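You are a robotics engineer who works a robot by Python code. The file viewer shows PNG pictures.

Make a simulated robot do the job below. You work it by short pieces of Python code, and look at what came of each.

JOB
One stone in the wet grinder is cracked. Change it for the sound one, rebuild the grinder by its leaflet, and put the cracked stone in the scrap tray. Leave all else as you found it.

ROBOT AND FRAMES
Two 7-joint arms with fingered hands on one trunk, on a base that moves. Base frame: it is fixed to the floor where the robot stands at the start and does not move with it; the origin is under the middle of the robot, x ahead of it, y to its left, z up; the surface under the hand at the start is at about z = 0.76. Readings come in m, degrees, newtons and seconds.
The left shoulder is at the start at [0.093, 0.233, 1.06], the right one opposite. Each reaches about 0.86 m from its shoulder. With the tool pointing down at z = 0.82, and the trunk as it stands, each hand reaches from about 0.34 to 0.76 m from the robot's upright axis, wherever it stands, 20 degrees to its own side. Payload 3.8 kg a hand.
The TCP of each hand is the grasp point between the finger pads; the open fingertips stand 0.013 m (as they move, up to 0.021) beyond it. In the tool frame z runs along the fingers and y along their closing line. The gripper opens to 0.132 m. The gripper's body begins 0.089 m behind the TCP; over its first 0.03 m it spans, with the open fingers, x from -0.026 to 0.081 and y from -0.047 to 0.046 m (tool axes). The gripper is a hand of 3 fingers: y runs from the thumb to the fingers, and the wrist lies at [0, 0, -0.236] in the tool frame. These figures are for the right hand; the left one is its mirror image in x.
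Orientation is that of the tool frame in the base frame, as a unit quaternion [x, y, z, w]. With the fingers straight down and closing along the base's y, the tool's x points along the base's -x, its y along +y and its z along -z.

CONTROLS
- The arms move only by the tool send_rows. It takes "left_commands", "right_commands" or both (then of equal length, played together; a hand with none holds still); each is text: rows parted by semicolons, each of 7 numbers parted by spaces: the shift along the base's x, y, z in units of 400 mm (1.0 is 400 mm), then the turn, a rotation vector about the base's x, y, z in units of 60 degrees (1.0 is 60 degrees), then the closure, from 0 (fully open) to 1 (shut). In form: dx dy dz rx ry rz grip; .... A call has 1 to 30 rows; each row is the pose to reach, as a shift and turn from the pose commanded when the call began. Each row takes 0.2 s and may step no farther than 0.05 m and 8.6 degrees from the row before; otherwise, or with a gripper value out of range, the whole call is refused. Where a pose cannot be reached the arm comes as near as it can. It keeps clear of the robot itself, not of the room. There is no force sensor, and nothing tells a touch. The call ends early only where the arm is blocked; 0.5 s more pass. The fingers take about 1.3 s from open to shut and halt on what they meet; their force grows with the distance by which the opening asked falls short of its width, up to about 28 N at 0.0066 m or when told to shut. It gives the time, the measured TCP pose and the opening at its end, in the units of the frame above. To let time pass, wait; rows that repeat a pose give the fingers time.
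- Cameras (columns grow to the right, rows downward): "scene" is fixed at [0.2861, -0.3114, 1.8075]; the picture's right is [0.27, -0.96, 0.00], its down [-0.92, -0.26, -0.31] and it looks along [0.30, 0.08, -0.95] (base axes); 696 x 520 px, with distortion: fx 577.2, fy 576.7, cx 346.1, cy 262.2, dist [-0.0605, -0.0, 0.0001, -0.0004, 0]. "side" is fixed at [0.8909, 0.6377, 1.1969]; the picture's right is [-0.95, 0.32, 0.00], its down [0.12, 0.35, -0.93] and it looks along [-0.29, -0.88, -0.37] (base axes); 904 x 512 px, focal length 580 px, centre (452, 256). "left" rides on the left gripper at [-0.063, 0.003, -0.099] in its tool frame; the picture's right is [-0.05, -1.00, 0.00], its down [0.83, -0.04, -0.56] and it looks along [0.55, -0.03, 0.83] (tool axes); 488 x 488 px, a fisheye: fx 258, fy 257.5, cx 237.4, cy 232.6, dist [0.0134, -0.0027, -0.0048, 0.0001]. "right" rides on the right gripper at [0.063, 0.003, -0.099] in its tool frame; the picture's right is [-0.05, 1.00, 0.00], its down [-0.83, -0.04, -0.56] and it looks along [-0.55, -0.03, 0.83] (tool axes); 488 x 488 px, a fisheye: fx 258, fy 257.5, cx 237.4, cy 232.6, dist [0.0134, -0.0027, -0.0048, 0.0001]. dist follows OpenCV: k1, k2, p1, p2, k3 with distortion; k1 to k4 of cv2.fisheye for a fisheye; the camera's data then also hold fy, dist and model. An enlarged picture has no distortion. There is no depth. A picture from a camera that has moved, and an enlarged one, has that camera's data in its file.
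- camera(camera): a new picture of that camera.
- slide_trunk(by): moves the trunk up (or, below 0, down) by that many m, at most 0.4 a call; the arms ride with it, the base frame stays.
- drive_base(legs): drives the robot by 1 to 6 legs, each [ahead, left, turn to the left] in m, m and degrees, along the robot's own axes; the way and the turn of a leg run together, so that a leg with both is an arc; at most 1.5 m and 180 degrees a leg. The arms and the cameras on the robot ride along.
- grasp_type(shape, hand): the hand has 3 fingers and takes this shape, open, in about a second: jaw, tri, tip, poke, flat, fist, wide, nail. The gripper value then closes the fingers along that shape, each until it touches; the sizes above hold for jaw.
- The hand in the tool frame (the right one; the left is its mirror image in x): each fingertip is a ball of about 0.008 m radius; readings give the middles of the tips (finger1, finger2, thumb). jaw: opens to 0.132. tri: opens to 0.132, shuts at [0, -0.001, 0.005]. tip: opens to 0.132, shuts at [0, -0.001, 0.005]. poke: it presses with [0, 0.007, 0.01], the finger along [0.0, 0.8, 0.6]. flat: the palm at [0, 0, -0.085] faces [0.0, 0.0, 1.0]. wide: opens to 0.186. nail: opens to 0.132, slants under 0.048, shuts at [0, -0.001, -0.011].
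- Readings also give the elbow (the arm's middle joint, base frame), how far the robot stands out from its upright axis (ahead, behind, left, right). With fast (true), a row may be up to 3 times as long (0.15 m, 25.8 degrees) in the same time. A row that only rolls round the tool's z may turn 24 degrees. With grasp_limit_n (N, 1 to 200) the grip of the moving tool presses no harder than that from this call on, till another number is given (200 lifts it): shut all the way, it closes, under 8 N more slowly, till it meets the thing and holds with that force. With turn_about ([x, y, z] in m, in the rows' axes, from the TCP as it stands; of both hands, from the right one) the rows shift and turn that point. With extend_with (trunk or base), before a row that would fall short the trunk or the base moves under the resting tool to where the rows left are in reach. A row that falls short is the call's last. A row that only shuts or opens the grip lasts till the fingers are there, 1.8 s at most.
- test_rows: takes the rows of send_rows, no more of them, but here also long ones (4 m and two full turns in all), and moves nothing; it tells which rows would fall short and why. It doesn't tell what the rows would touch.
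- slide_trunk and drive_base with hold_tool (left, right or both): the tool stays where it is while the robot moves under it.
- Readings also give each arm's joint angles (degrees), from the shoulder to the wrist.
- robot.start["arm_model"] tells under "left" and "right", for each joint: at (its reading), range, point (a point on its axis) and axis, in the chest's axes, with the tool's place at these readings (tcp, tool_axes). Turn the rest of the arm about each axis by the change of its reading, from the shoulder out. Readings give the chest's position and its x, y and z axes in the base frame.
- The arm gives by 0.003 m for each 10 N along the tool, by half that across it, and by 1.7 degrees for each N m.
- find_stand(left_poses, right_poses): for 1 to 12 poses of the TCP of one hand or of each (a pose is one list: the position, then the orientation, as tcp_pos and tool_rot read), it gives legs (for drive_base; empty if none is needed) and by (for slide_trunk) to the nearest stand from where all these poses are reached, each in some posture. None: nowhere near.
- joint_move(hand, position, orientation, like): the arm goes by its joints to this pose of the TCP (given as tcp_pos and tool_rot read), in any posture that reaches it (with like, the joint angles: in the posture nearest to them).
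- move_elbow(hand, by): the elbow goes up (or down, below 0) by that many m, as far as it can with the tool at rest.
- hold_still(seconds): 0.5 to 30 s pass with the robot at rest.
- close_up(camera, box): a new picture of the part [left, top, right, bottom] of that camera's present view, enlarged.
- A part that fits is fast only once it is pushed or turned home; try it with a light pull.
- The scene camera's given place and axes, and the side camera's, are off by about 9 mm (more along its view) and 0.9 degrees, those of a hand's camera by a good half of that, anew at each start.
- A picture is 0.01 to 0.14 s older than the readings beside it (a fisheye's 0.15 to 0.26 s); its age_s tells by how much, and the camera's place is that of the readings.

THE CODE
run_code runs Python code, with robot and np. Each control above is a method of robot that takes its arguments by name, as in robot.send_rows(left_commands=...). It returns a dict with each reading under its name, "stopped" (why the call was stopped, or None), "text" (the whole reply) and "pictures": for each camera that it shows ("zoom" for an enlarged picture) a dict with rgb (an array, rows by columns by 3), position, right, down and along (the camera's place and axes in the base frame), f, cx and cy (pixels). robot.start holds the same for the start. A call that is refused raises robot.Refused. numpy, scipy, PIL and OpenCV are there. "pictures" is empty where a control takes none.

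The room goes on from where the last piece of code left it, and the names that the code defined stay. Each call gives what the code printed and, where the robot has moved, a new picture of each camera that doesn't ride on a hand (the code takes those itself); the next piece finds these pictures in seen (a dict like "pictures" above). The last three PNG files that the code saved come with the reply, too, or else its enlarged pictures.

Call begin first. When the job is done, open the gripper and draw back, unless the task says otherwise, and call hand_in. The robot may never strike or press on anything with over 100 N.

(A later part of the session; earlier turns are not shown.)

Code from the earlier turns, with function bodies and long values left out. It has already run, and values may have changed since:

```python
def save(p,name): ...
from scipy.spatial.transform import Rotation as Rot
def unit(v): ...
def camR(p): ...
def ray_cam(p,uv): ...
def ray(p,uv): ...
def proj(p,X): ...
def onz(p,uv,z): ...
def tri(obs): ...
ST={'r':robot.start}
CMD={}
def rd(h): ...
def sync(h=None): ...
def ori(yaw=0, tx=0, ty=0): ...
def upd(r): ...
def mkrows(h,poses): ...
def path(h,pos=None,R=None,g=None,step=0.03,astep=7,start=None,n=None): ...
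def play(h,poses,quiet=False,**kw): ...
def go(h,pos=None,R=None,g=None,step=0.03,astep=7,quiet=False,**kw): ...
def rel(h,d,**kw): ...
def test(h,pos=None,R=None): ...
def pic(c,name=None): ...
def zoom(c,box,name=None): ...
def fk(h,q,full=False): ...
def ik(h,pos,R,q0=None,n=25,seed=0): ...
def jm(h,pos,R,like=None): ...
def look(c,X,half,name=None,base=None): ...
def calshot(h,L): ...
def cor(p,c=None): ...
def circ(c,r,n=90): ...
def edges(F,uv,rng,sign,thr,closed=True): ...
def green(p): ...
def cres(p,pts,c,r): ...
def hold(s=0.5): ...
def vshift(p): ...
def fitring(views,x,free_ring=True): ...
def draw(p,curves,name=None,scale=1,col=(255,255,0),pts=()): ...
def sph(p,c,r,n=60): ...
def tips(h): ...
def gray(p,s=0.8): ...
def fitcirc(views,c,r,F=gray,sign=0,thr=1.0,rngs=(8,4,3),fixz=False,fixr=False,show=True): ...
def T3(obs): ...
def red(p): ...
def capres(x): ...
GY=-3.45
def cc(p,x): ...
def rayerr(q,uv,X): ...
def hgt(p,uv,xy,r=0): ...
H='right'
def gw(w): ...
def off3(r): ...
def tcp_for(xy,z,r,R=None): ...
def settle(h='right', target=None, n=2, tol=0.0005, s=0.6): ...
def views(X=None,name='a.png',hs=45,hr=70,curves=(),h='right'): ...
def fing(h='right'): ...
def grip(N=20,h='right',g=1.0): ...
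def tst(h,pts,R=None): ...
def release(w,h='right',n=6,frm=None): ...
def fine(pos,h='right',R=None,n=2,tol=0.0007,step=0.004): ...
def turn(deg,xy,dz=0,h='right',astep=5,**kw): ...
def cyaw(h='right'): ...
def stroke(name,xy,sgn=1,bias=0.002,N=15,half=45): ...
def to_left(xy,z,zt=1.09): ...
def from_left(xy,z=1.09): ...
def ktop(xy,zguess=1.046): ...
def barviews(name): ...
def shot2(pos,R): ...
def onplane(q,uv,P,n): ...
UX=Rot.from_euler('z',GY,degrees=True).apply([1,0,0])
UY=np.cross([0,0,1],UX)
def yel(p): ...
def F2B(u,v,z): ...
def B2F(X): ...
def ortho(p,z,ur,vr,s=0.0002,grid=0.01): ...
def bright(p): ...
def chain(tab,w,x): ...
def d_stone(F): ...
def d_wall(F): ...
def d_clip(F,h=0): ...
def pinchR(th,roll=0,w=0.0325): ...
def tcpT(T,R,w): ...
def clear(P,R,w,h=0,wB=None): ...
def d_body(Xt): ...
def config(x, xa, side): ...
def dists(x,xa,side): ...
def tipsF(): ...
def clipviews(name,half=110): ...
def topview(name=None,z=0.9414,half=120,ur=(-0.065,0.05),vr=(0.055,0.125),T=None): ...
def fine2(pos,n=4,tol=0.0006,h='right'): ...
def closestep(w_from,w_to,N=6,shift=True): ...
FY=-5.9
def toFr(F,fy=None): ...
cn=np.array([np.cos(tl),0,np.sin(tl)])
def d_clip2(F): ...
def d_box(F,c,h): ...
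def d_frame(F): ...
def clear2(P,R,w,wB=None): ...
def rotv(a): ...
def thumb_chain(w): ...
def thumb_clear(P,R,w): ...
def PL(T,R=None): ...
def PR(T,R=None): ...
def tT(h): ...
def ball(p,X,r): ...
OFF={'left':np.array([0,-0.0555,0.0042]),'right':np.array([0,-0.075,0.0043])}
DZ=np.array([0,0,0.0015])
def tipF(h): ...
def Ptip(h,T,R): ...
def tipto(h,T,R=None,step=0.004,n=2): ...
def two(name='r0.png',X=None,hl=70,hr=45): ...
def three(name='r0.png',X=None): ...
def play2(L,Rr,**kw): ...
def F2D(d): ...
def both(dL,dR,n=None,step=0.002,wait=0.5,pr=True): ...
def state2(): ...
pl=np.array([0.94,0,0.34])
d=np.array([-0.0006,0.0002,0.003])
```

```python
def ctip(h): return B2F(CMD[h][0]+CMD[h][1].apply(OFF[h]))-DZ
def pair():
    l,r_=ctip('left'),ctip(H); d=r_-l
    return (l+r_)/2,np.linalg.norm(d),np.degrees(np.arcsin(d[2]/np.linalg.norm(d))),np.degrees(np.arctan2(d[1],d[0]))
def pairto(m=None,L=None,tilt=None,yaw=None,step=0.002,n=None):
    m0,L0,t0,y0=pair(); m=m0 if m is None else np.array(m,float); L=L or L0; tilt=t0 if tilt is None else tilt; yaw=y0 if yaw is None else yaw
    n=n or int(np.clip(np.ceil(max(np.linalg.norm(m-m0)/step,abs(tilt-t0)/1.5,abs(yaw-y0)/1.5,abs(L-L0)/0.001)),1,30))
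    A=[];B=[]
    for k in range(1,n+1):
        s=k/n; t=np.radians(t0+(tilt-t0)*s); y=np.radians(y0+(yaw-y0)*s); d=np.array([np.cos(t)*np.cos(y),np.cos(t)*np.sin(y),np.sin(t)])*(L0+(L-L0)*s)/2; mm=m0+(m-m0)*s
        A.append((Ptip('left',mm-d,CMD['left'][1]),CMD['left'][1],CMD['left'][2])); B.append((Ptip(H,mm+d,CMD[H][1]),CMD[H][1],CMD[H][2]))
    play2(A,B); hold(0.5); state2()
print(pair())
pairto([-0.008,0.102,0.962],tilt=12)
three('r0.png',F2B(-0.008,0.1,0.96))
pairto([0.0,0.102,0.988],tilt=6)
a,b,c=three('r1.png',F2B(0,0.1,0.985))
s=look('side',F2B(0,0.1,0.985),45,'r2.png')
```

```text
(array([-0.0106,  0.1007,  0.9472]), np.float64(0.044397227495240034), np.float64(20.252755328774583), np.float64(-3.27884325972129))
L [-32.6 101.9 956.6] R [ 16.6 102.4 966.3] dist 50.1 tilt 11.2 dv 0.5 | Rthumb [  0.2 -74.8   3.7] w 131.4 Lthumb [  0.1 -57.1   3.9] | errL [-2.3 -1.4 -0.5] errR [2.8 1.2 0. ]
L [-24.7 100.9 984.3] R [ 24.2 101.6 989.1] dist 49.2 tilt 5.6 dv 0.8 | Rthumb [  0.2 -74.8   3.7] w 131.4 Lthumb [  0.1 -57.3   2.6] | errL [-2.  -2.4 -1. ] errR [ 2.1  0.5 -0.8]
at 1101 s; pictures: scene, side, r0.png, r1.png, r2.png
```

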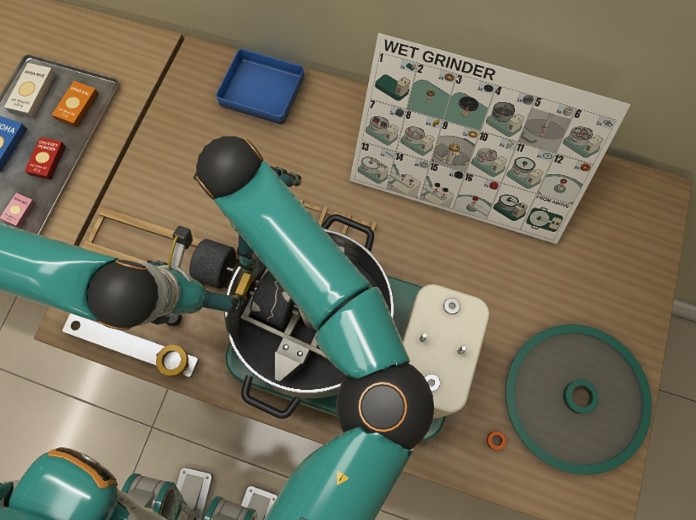

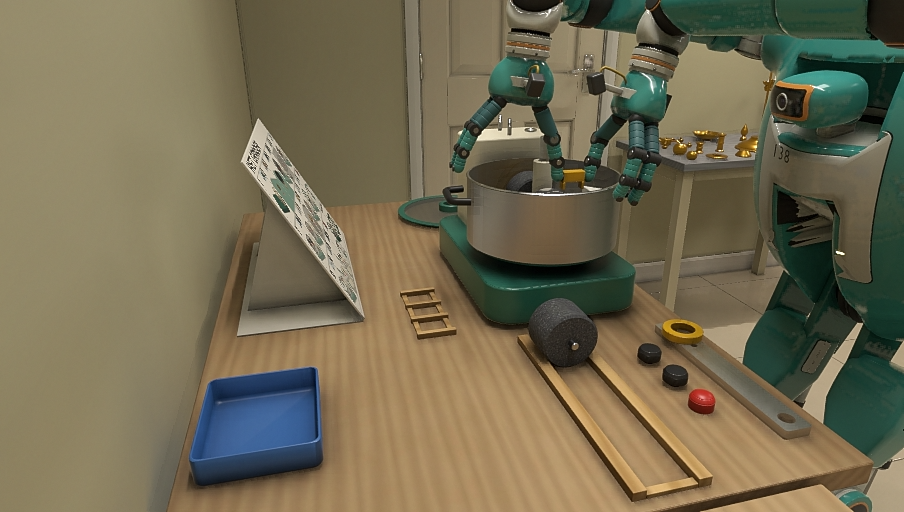

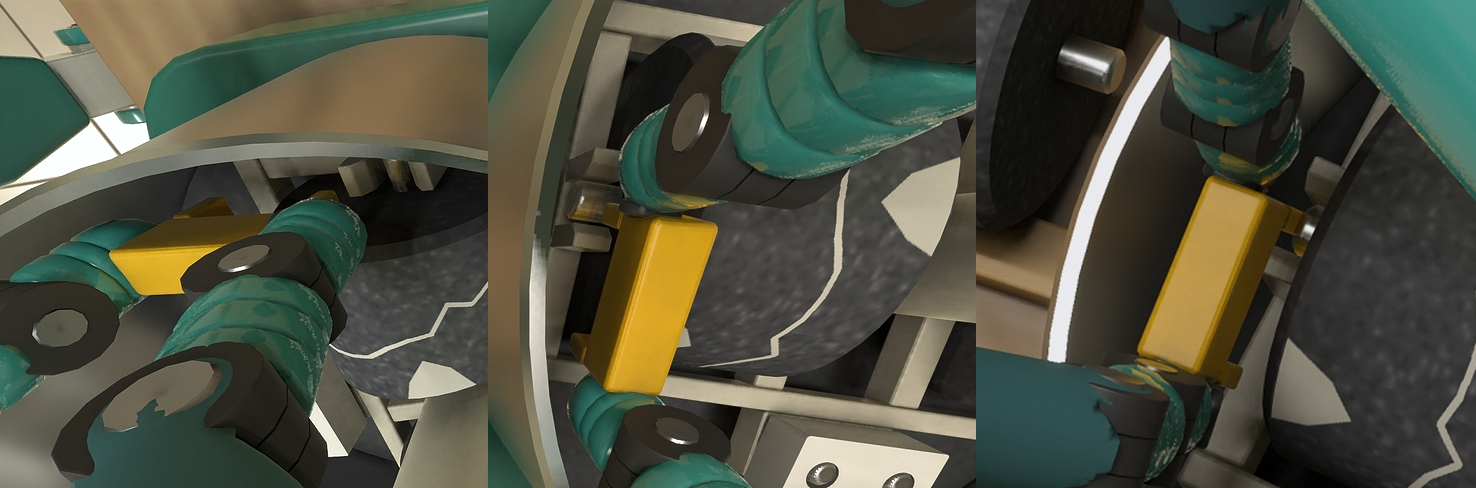

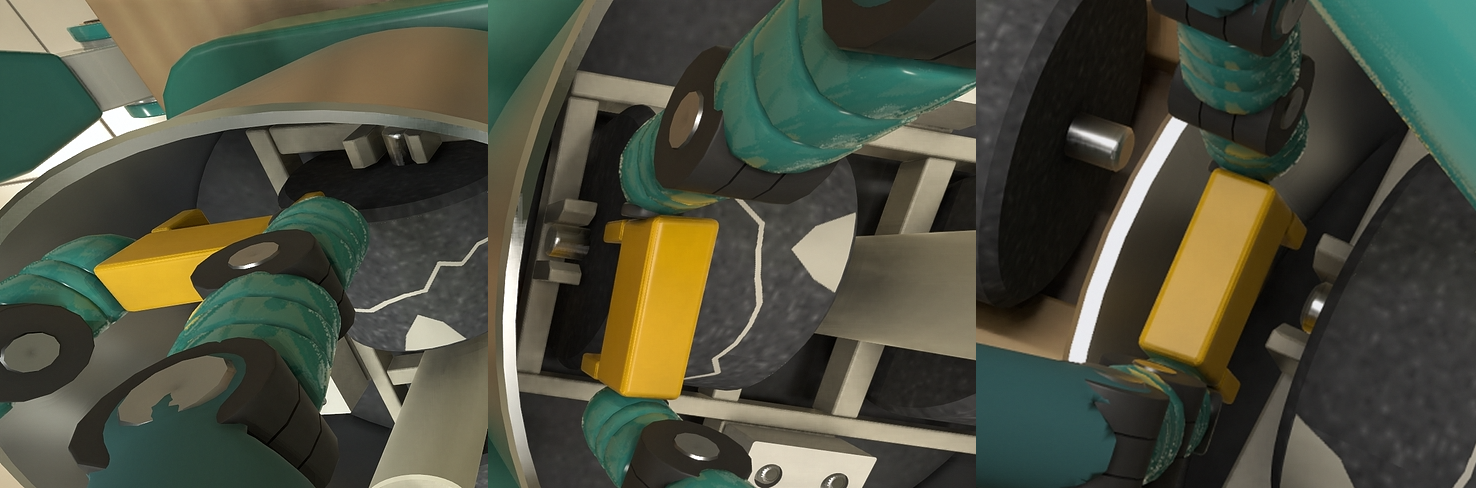

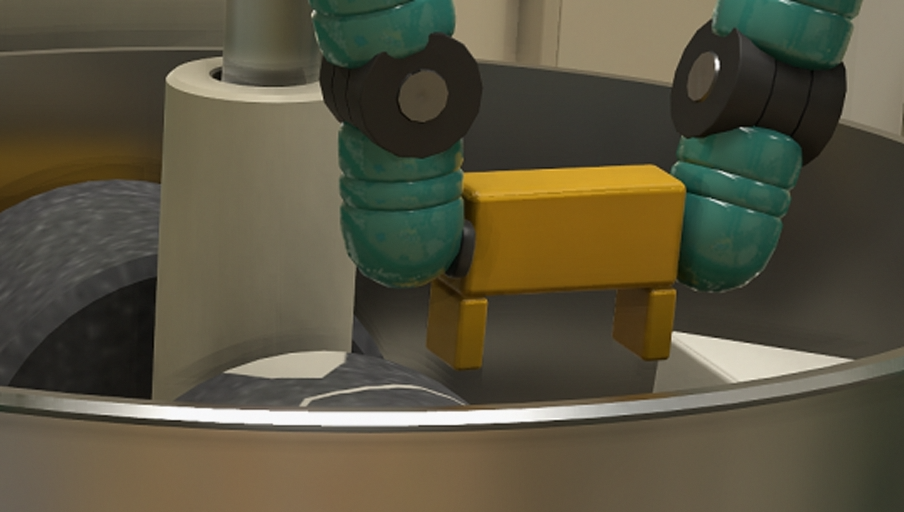

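```python
sc=lambda x,y:(x-976+100,y+16)
o={}
for k,obs in {'top out +':[(s,(473,196)),(c,sc(1216,169))],'top out -':[(s,(684,185)),(c,sc(1141,344)),(a,(96,268))],'top in -':[(s,(654,165)),(c,sc(1201,364)),(a,(126,310))]}.items():
    X_,res=T3(obs); o[k]=B2F(X_); print(k,(B2F(X_)*1000).round(1),(res*1000).round(1))
e=unit(o['top out -']-o['top out +']); n_=np.cross(e,[0,0,1.]); n_=unit(n_)
Pp=F2B(*o['top out +']); nb=F2D(n_)
for k,uv in {'bridge bot +':(471,294),'bridge bot -':(676,284),'leg+ a':(456,368),'leg+ b':(483,368),'leg- a':(645,359),'leg- b':(669,358)}.items():
    print(k,(B2F(onplane(cor(s),uv,Pp,nb))*1000).round(1), (B2F(onplane(cor(s),uv,Pp-UY*0.0015,nb))*1000).round(1))
print(pair())
```

```text
top out + [ 13.7 105.2 993.3] [0.1 0.1]
top out - [-19.1 105.3 992.8] [0.5 0.6 0.9]
top in - [-19.5  94.4 993.5] [0.5 0.3 0.5]
bridge bot + [ 12.9 105.2 978.8] [ 12.2 103.7 978.4]
bridge bot - [-19.6 105.3 978.1] [-20.4 103.8 977.6]
leg+ a [ 14.5 105.2 967.8] [ 13.8 103.7 967.4]
leg+ b [ 10.3 105.2 967.5] [  9.5 103.7 967.1]
leg- a [-15.5 105.3 967. ] [-16.3 103.8 966.6]
leg- b [-19.4 105.3 966.9] [-20.2 103.8 966.5]
(array([-0.   ,  0.102,  0.988]), np.float64(0.04439722749523984), np.float64(5.999999999999781), np.float64(-3.2788432597212855))
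at 1101 s; pictures: none, as the robot has not moved
```

```python
pairto([0.0100,0.0640,0.988],tilt=5.5,yaw=-8)
pairto([0.0100,0.0640,0.977],step=0.0015)
Xs=F2B(0.007,0.062,0.965)
a,b,c=three('r1.png',Xs)
s=look('side',Xs,45)
stone_c=[Rot.from_euler('z',FY,degrees=True).apply([0.0009+0.04*np.sin(t),0.062,0.915+0.04*np.cos(t)]) for t in np.linspace(-1,1,120)]
draw(s,[np.array([F2B(*x) for x in stone_c])],'r2.png');
```

```text
L [-16.4  66.8 984.6] R [ 34.8  62.3 991.4] dist 51.9 tilt 7.6 dv -4.5 | Rthumb [  0.2 -74.8   3.7] w 130.6 Lthumb [  0.3 -57.8   3.6] | errL [-3.9 -0.3 -0.9] errR [2.8 0.8 1.6]
L [-14.9  66.4 973.6] R [ 33.8  63.5 980.9] dist 49.4 tilt 8.5 dv -2.9 | Rthumb [  0.  -73.5   5.3] w 131.7 Lthumb [ -0.2 -57.1   5.3] | errL [-2.4 -0.7 -0.9] errR [1.8 2.2 2.2]
at 1108 s; pictures: scene, side, r1.png, r2.png
```

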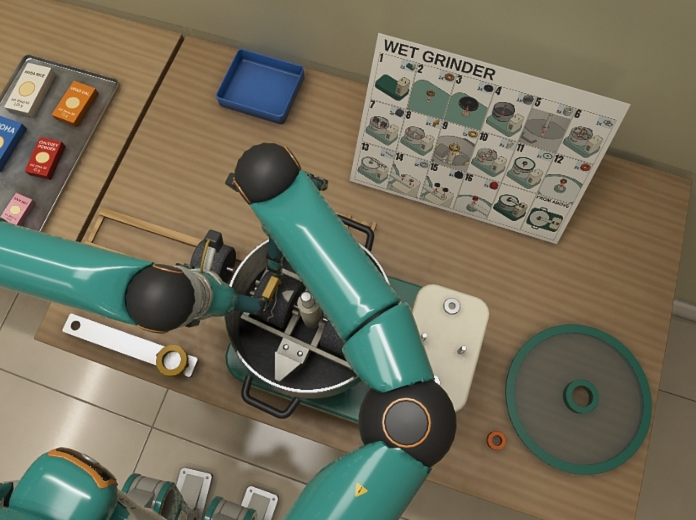

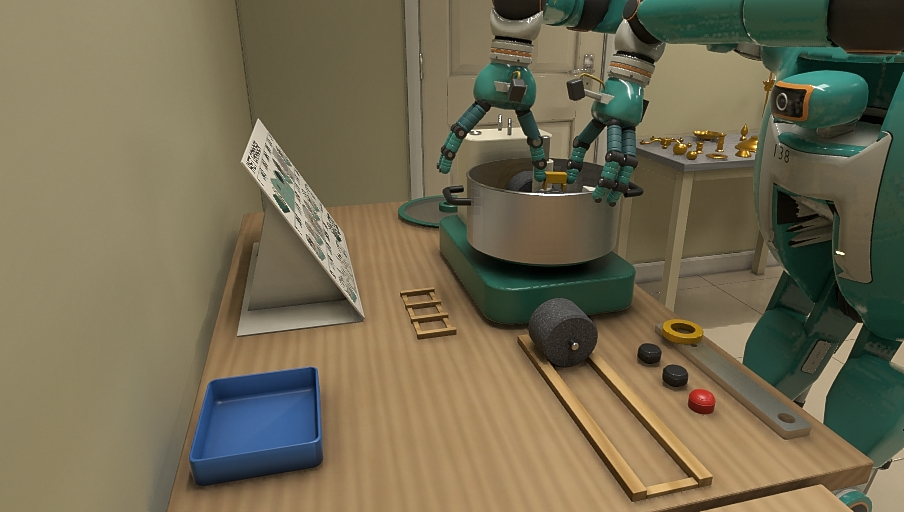

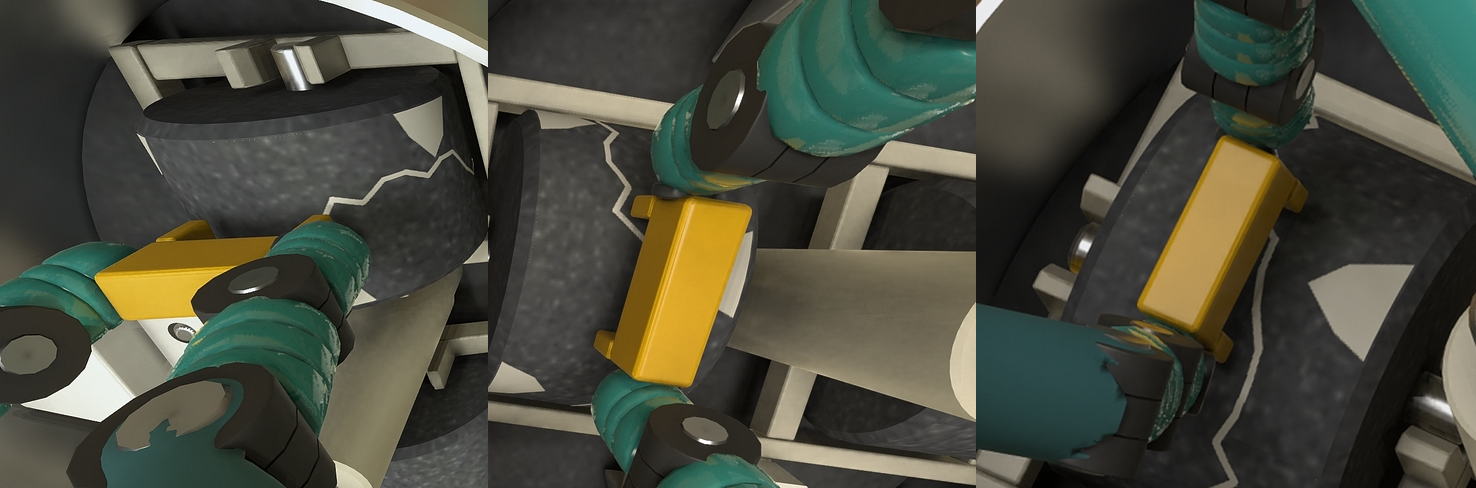

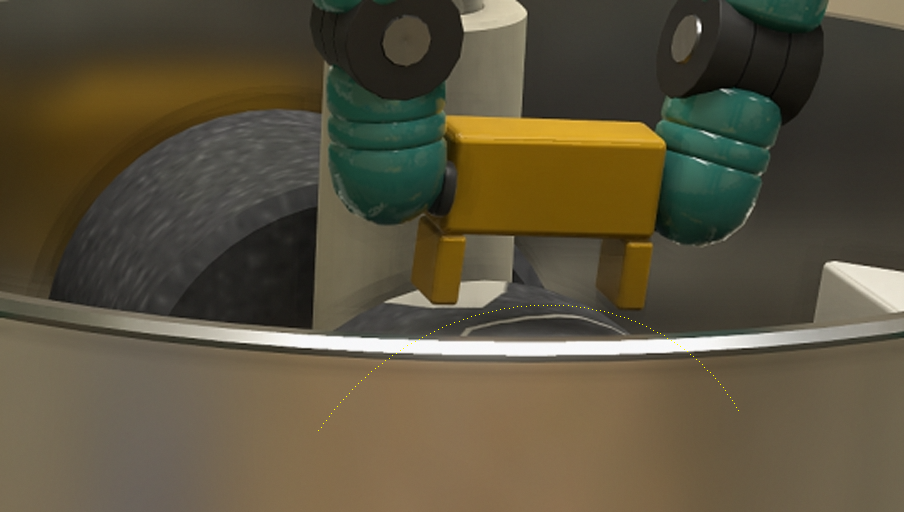

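```python
for k,obs in {'top out +':[(s,(455,139)),(c,sc(1222,136))],'top out -':[(s,(666,143)),(c,sc(1138,304)),(a,(96,274))]}.items():
    X_,res=T3(obs); o[k]=B2F(X_); print(k,(B2F(X_)*1000).round(1),(res*1000).round(1))
pairto([0.0100,0.0640,0.9742],tilt=3.5,step=0.001)
pairto([0.0100,0.0640,0.9722],tilt=3.0,step=0.0007)
a,b,c=three('r1.png',Xs)
s=look('side',Xs,45); draw(s,[np.array([F2B(*x) for x in stone_c])],'r2.png');
```

```text
top out + [ 24.6  66.8 983.3] [0.1 0.1]
top out - [ -8.2  70.6 981.7] [0.3 0.7 0.7]
L [-16.3  66.6 971.1] R [ 32.6  63.6 975.3] dist 49.3 tilt 4.9 dv -3.1 | Rthumb [ -0.5 -73.6   5.1] w 130.2 Lthumb [ -0.4 -56.8   3.9] | errL [-3.6 -0.5 -1.3] errR [0.6 2.2 0.2]
L [-15.5  67.3 968.3] R [ 34.4  62.1 973.5] dist 50.5 tilt 6.0 dv -5.2 | Rthumb [ -0.2 -74.9   3.1] w 130.7 Lthumb [ -0.4 -56.8   3.9] | errL [-2.8  0.2 -2.3] errR [2.4 0.7 0.6]
at 1111 s; pictures: scene, side, r1.png, r2.png
```

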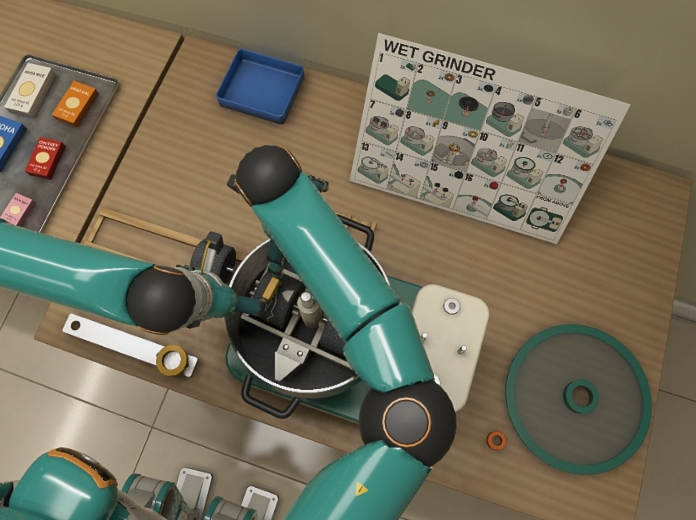

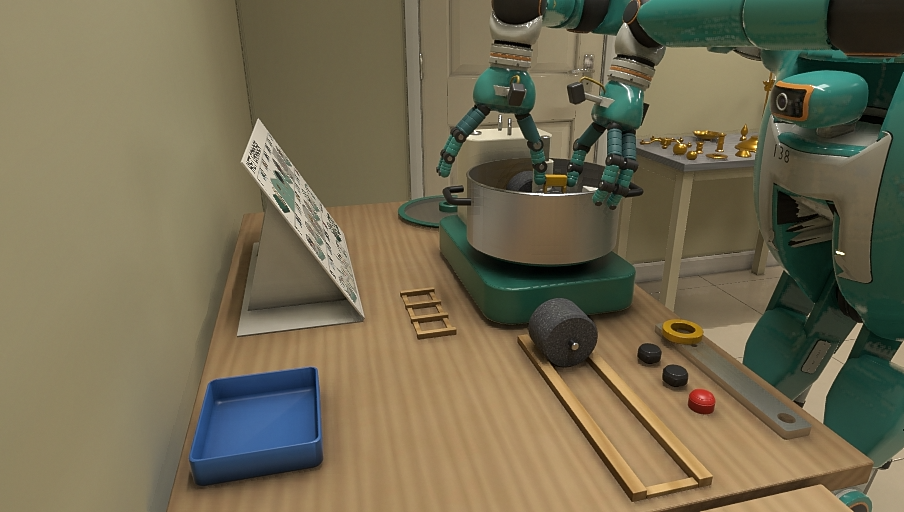

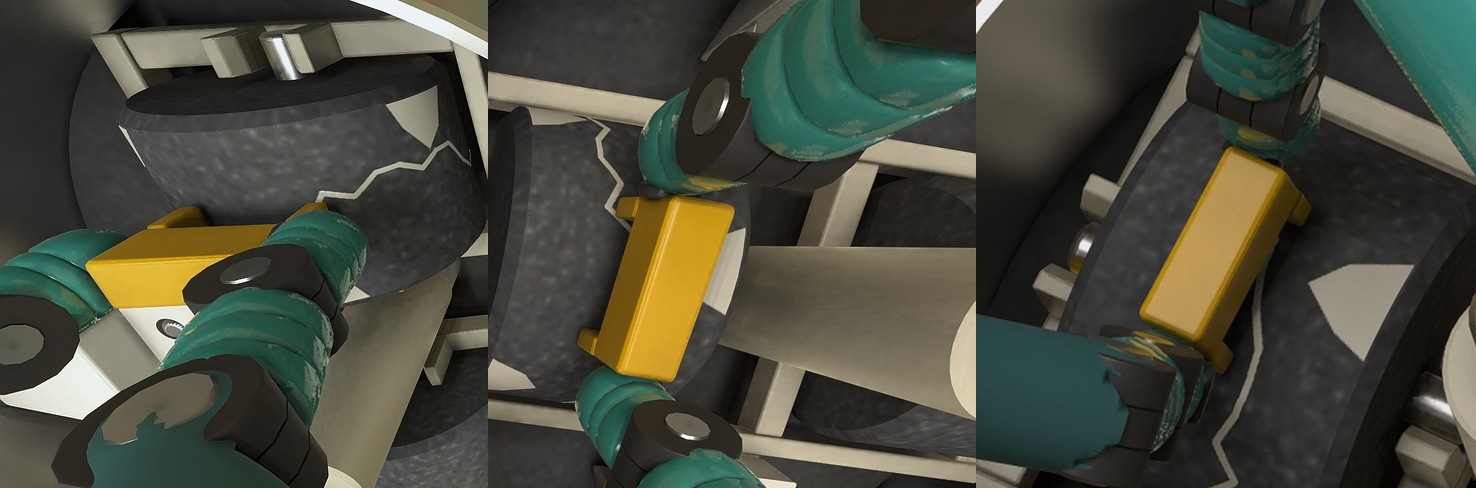

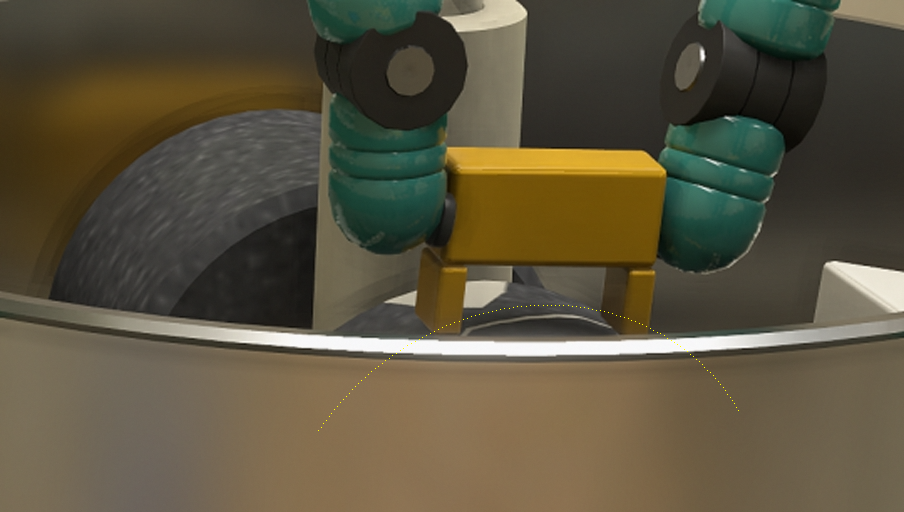

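```python
for k,obs in {'top out +':[(s,(455,170)),(c,sc(1230,147))],'top out -':[(s,(666,173)),(c,sc(1140,316)),(a,(87,265))],'top in -':[(s,(644,151)),(c,sc(1199,340)),(a,(115,307))],'bridge bot out -':[(s,(657,266)),(a,(147,227))]}.items():
    X_,res=T3(obs); o[k]=B2F(X_); print(k,(B2F(X_)*1000).round(1),(res*1000).round(1))
s0=s
pairto([0.0100,0.0640,0.9707],tilt=2.5,step=0.0005)
s=look('side',Xs,45); save(np.hstack([s0['rgb'][:,280:800],s['rgb'][:,280:800]]),'r2.png')
```

```text
top out + [ 24.1  66.  978.3] [0.3 0.3]
top out - [ -8.9  70.3 976.9] [0.3 0.3 0.4]
top in - [-10.   59.5 977.6] [0.1 0.9 0.9]
bridge bot out - [ -8.   70.7 962.3] [0.1 0.1]
L [-15.   67.2 967.9] R [ 35.2  63.5 971.4] dist 50.5 tilt 4.0 dv -3.7 | Rthumb [  0.3 -75.3   3.6] w 130.1 Lthumb [ -0.4 -56.8   3.9] | errL [-2.4  0.1 -1.5] errR [3.2 2.2 0.1]
at 1113 s; pictures: scene, side, r2.png
```

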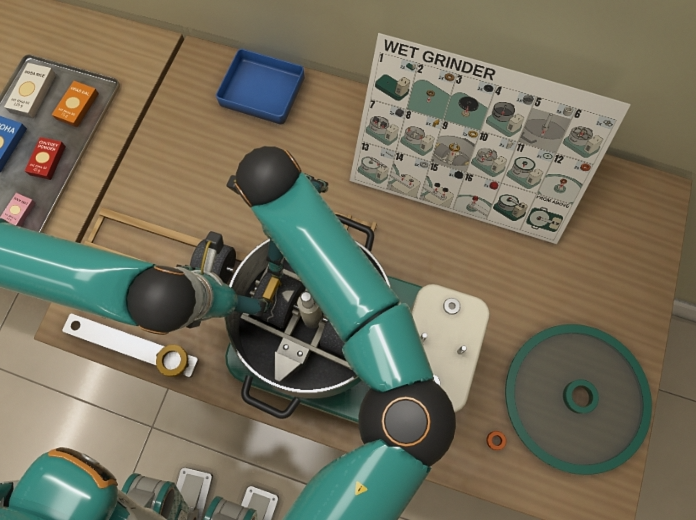

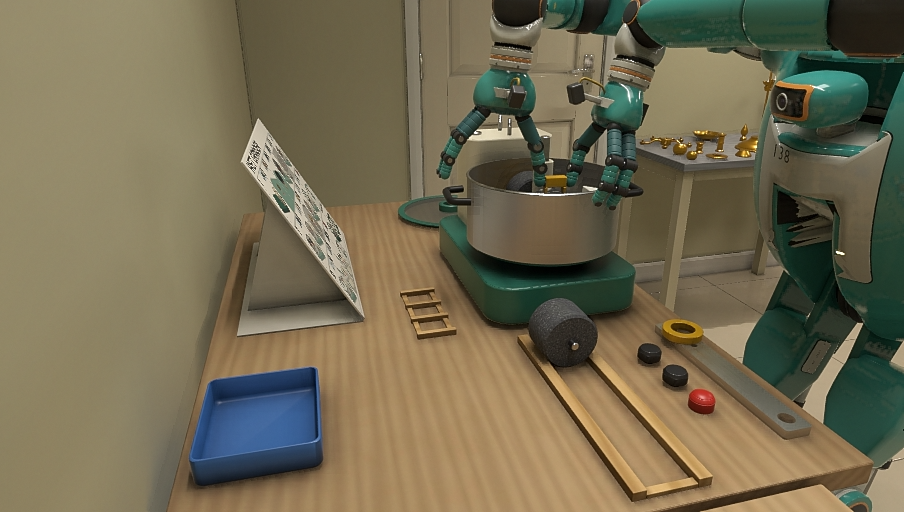

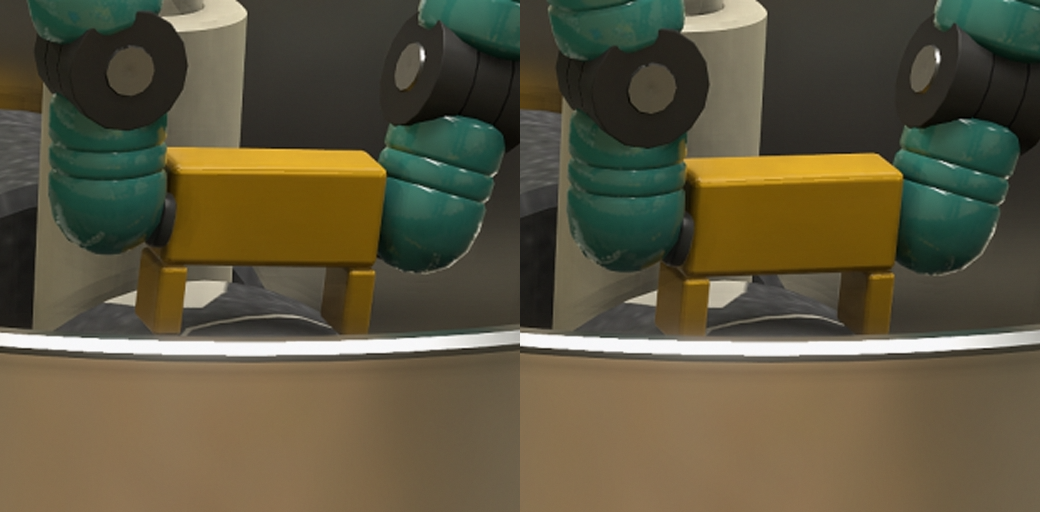

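```python
pairto([0.0100,0.0640,0.9703],L=0.049,n=6)
pairto(L=0.062,n=10)
s=look('side',Xs,45,'r2.png')
a,b,c=three('r1.png',Xs)
```

```text
L [-15.1  67.7 968.2] R [ 35.4  60.9 969.8] dist 50.9 tilt 1.9 dv -6.8 | Rthumb [ -0.5 -74.5   3.7] w 131.8 Lthumb [  0.7 -57.    4.5] | errL [-0.5  0.3 -0.9] errR [ 1.1  0.2 -1.5]
L [-21.6  67.4 969.3] R [ 40.3  60.4 969.2] dist 62.3 tilt -0.1 dv -7.0 | Rthumb [ -0.5 -74.5   3.7] w 131.7 Lthumb [  0.3 -55.9   4.5] | errL [-1.1 -1.   0.6] errR [-0.5  0.6 -2.1]
at 1118 s; pictures: scene, side, r2.png, r1.png
```

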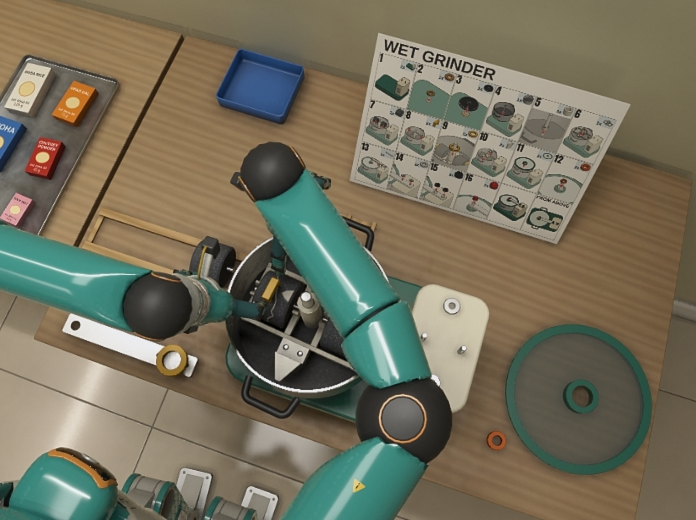

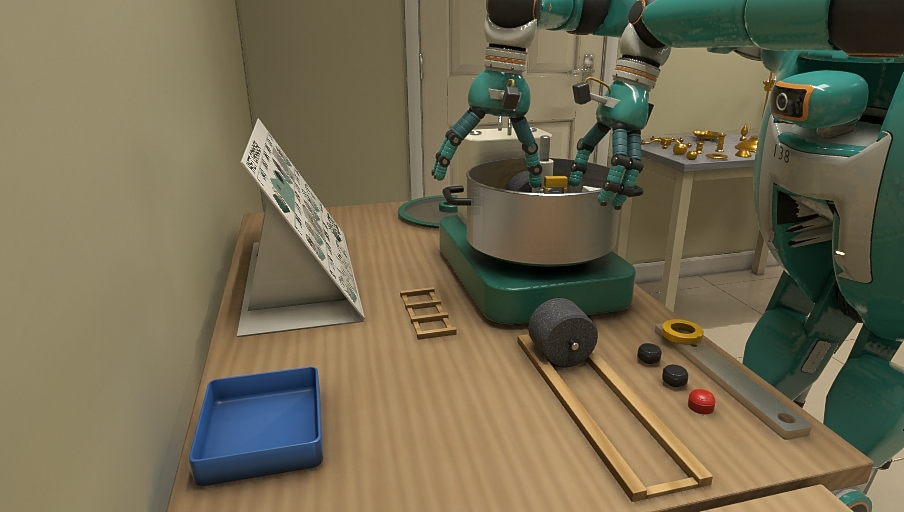

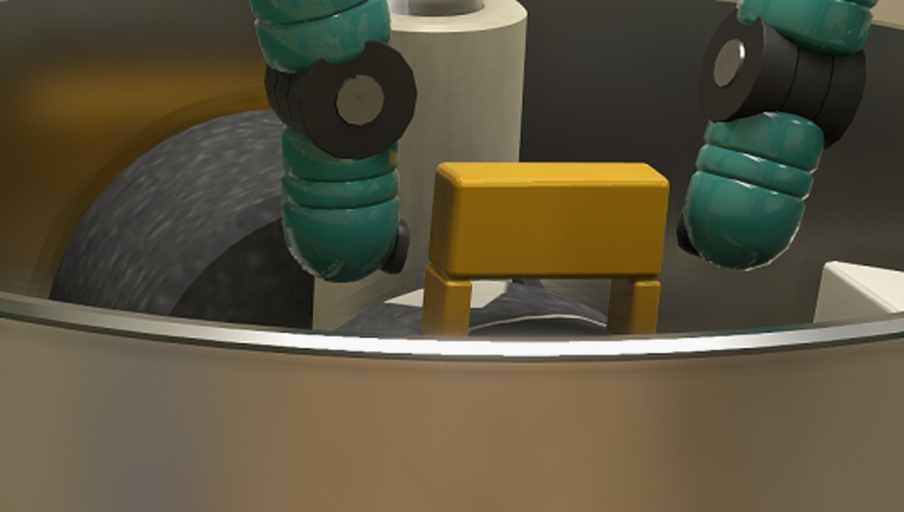

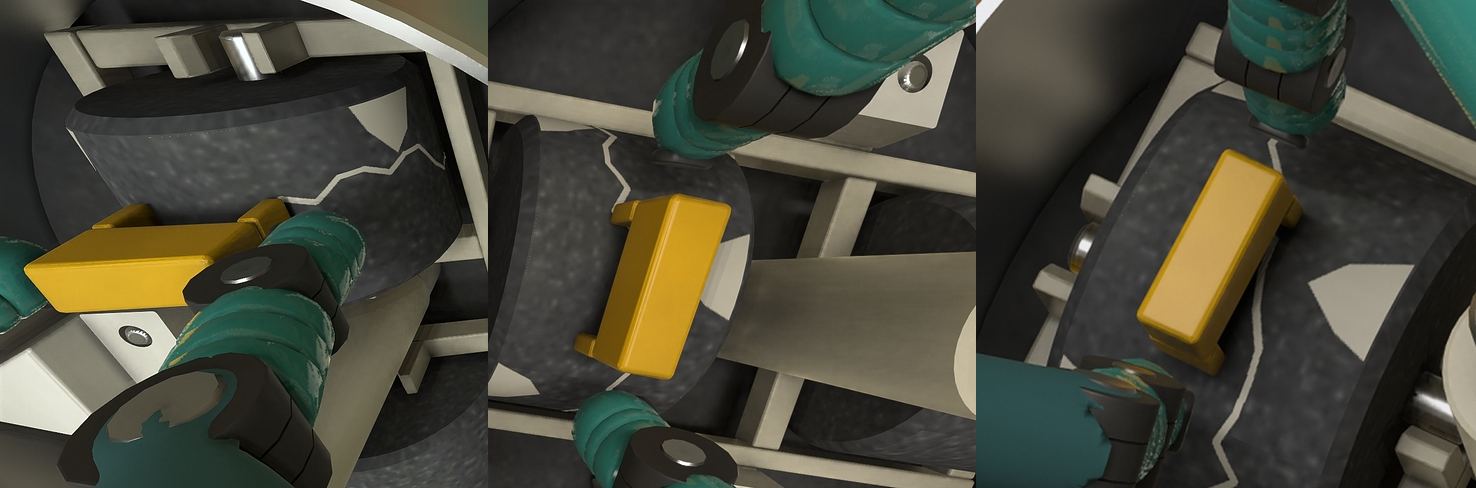

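```python
CLIPSET=dict(pair=pair(),RL=CMD['left'][1],RR=CMD[H][1])
pairto(L=0.078,n=4)
both([-0.005,0.0,0.09],[0.01,0,0.09],step=0.015,pr=False)
go(H,[0.53,-0.33,1.12],ori(200),step=0.03)
hold(0.5)
s=look('side',Xs,45); c=look('scene',Xs,40)
save(np.hstack([s['rgb'][:,200:750],c['rgb'][:512,100:600]]),'r1.png')
go('left',F2B(0.007,0.09,1.10),ori(-10),step=0.03,quiet=True)
go('left',F2B(0.007,0.075,1.10),ori(-100),astep=8,quiet=True)
go('left',F2B(0.007,0.066,1.09),ori(GY+FY-180),g=gw(0.028),astep=8)
print(ST['r']['left_joint angles'])
```

```text
L [-28.8  69.5 968.7] R [ 50.5  58.1 972.7] dist 80.2 tilt 2.9 dv -11.4 | Rthumb [ -0.5 -74.5   3.7] w 131.7 Lthumb [  0.3 -55.9   4.5] | errL [-0.3  0.1  0.3] errR [ 1.9 -0.4  1. ]
right t=1124.5 pos [ 0.5281 -0.3297  1.1191] err mm [-1.9  0.3 -0.9] deg [ 0.2 -0.2  0. ] w 0.1317
!! left stopped: None err [-0.0011  0.0054  0.0045] [-0.1168  0.0096 41.8704]
time: 1130.8
left_tcp_pos: [0.4775, -0.1327, 1.0945]
left_tool_rot: [0.96, 0.28, 0.0, 0.001]
left_gripper_width: 0.0226
left_shape: jaw
left_fingertips: [[-0.012, 0.0142, 0.0034], [0.0118, 0.0143, 0.0028], [-0.0002, -0.0142, 0.0011]]
left_joint angles: [114.4, 7.5, -61.8, 47.3, -88.1, 103.5, -172.4]
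left_elbow: [0.326, 0.1144, 1.2597]
left hand out of reach, approached as far as the arm can: row 7 (row 7: joint 7 at its end (1 is at the shoulder); short by 0.001 m and 5.0 degrees)
right_tcp_pos: [0.5291, -0.33, 1.1194]
right_tool_rot: [0.985, 0.175, 0.001, -0.001]
right_gripper_width: 0.1317
r
Traceback (most recent call last):
  File "code120", line 11, in <module>
    go('left',F2B(0.007,0.066,1.09),ori(GY+FY-180),g=gw(0.028),astep=8)
    ~~^^^^^^^^^^^^^^^^^^^^^^^^^^^^^^^^^^^^^^^^^^^^^^^^^^^^^^^^^^^^^^^^^
  File "code7", line 46, in go
    return play(h,path(h,pos,R,g,step,astep),quiet,**kw)
  File "code7", line 42, in play
    raise RuntimeError('move fell short')
RuntimeError: move fell short
at 1131 s; pictures: scene, side, r1.png
```

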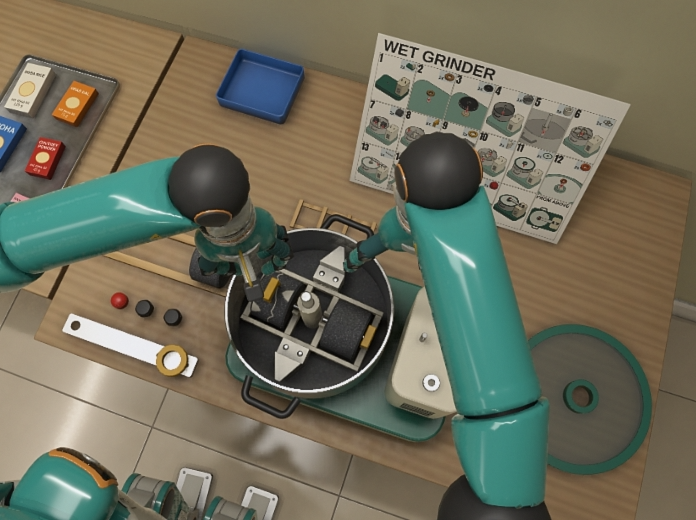

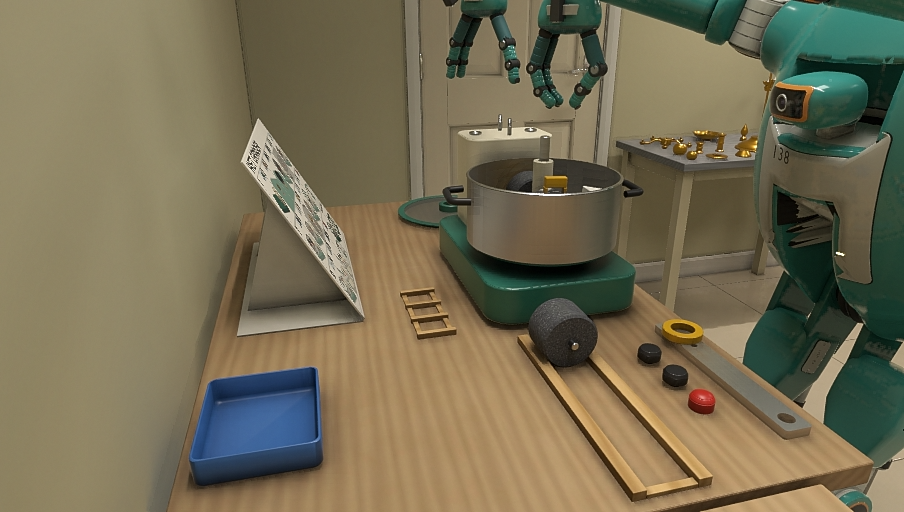

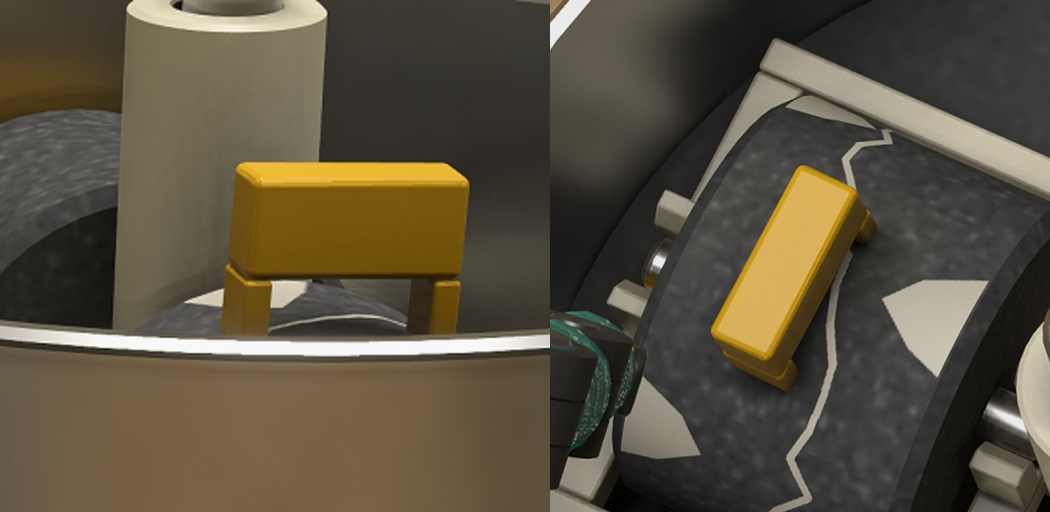

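```python
o={}
for k,obs in {'top out +':[(s,(253+200,183)),(c,(801-550+100,166))],'top out -':[(s,(468+200,181)),(c,(711-550+100,336))],'top in -':[(s,(448+200,163)),(c,(770-550+100,361))],'top in +':[(s,(238+200,163)),(c,(857-550+100,190))]}.items():
    X_,res=T3(obs); o[k]=B2F(X_); print(k,(B2F(X_)*1000).round(1),(res*1000).round(1))
Cc=np.mean(list(o.values()),axis=0); e=(o['top out +']+o['top in +']-o['top out -']-o['top in -']); cy=np.degrees(np.arctan2(e[1],e[0])); print(Cc,cy)
for yaw in (GY+cy+180,GY+cy):
    for z in (0.975,1.06):
        print(yaw,z,[(round(q[0]),q[1].round(0).tolist()) for q in ik('left',F2B(Cc[0],Cc[1],z),ori(yaw),q0=np.array([116,28,-102,101,-96,62,7.]),n=12)[:3]])
```

```text
top out + [ 24.2  66.6 976.4] [0.1 0.1]
top out - [ -9.2  70.6 975.5] [0.1 0.1]
top in - [-10.5  59.5 975.6] [0.3 0.3]
top in + [ 22.7  55.8 977. ] [0.4 0.4]
[0.0068 0.0631 0.9761] -6.570606677731605
169.9793933222684 0.975 [(31, [117.0, 8.0, -96.0, 53.0, 116.0, -79.0, -36.0]), (29, [122.0, 6.0, -106.0, 52.0, -51.0, 74.0, 141.0]), (14, [98.0, 2.0, -54.0, 52.0, 72.0, -101.0, -34.0])]
169.9793933222684 1.06 [(31, [130.0, 8.0, -106.0, 48.0, -45.0, 82.0, 137.0]), (26, [122.0, 9.0, -88.0, 48.0, 116.0, -89.0, -37.0]), (13, [111.0, 6.0, -61.0, 48.0, 89.0, -102.0, -35.0])]
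-10.020606677731605 0.975 [(30, [121.0, 7.0, -103.0, 52.0, -56.0, 75.0, -38.0]), (30, [120.0, 7.0, -102.0, 52.0, 124.0, -75.0, 142.0]), (24, [107.0, 7.0, -74.0, 52.0, 94.0, -90.0, 148.0])]
-10.020606677731605 1.06 [(31, [129.0, 8.0, -103.0, 48.0, -48.0, 83.0, -42.0]), (30, [127.0, 9.0, -98.0, 48.0, 127.0, -85.0, 140.0]), (19, [116.0, 8.0, -73.0, 48.0, 101.0, -96.0, 145.0])]
at 1131 s; pictures: none, as the robot has not moved
```

```python
YC=ori(GY+cy+180)
CMD['left'][2]=gw(0.028)
for yw in (-70,20,100): go('left',F2B(0.007,0.075,1.09),ori(yw),astep=8,quiet=True)
go('left',F2B(Cc[0],Cc[1]+0.002,1.06),YC,astep=8); hold(0.6)
print(ST['r']['left_joint angles'], ST['r']['left_gripper_width'], ST['r']['left_fingertips'])
fine(F2B(Cc[0],Cc[1]+0.001,1.0),h='left',step=0.008,n=1)
a=look('left',F2B(*Cc),70); s=look('side',F2B(*Cc)+[0,0,0.025],55)
save(np.hstack([a['rgb'],s['rgb'][:488,150:750]]),'r1.png'); print(B2F(tips('left'))*1000)
```

```text
left t=1140.7 pos [ 0.4782 -0.1413  1.0591] err mm [-0.1 -2.3 -0.9] deg [-0.2  0.   0.2] w 0.0266
[112.5, 6.6, -66.4, 48.0, -86.4, 99.0, 145.6] 0.0266 [[-0.0119, 0.0212, 0.0048], [0.0121, 0.0217, 0.0046], [-0.0001, -0.022, 0.0047]]
[[ -6.7014  44.7525 997.1402]
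 [ 17.0858  41.5251 997.3454]
 [  9.9379  86.3292 997.1561]]
at 1145 s; pictures: scene, side, r1.png
```

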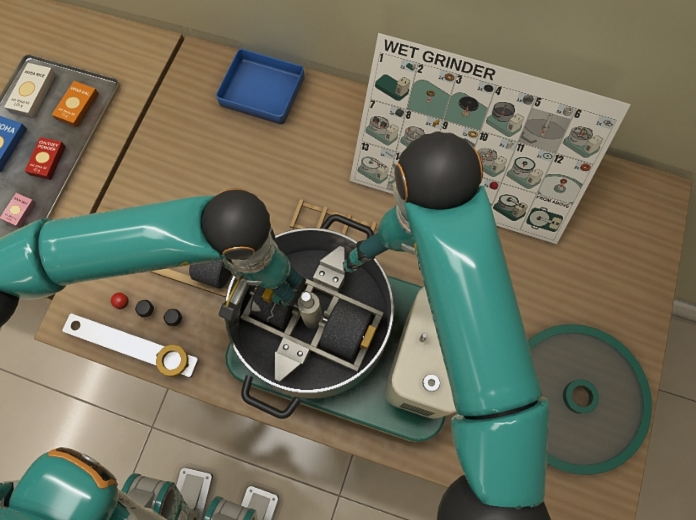

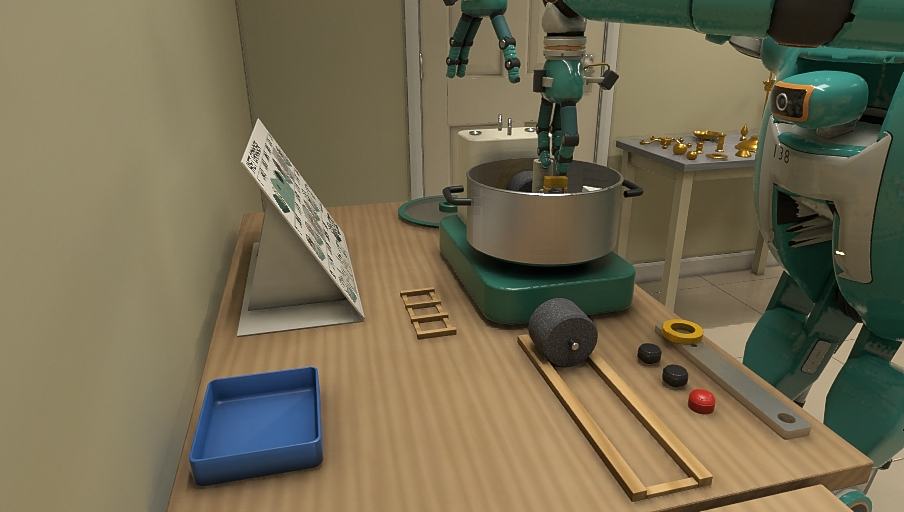

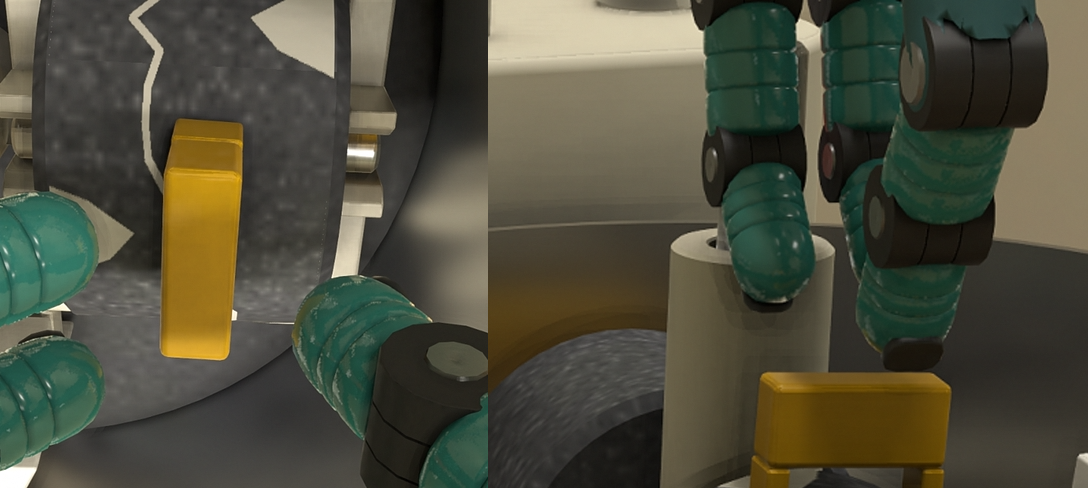

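```python
e=fine(F2B(Cc[0],Cc[1]+0.0002,0.9755),h='left',step=0.004,n=1); print(e)
a=look('left',F2B(*Cc),70)
p,R,_=CMD['left']
play('left',[(p,R,gw(w)) for w in (0.022,0.019,0.016,0.014,0.012,0.010)],quiet=True,grasp_limit_n=6)
grip(10,'left')
CLIPG=dict(cmd=CMD['left'][0].copy(),R=CMD['left'][1],meas=rd('left')[0],clip=Cc.copy())
b=look('left',F2B(*Cc),70)
rel('left',[0,0,0.012],step=0.002,quiet=True); rel('left',[0,0.01,0.06],step=0.012); hold(0.5)
c=look('left',rd('left')[0],70); s=look('side',rd('left')[0],45,'r2.png')
save(np.hstack([a['rgb'],b['rgb'],c['rgb']]),'r1.png'); CLIPG['pic']=c
```

```text
[ 0.0005 -0.0005  0.0004]
w 0.0125 [[-0.0117, 0.0141, 0.0046], [0.0121, 0.0121, 0.0035], [-0.0001, -0.0112, 0.0028]] tcp [0.4785, -0.1415, 0.9759] err [ 0.3 -0.7  0.4] [-0.11  0.01  0.04]
left t=1153.6 pos [ 0.4781 -0.1337  1.0458] err mm [-0.1 -2.9 -1.7] deg [-0.1  0.   0. ] w 0.0125
at 1154 s; pictures: scene, side, r2.png, r1.png
```

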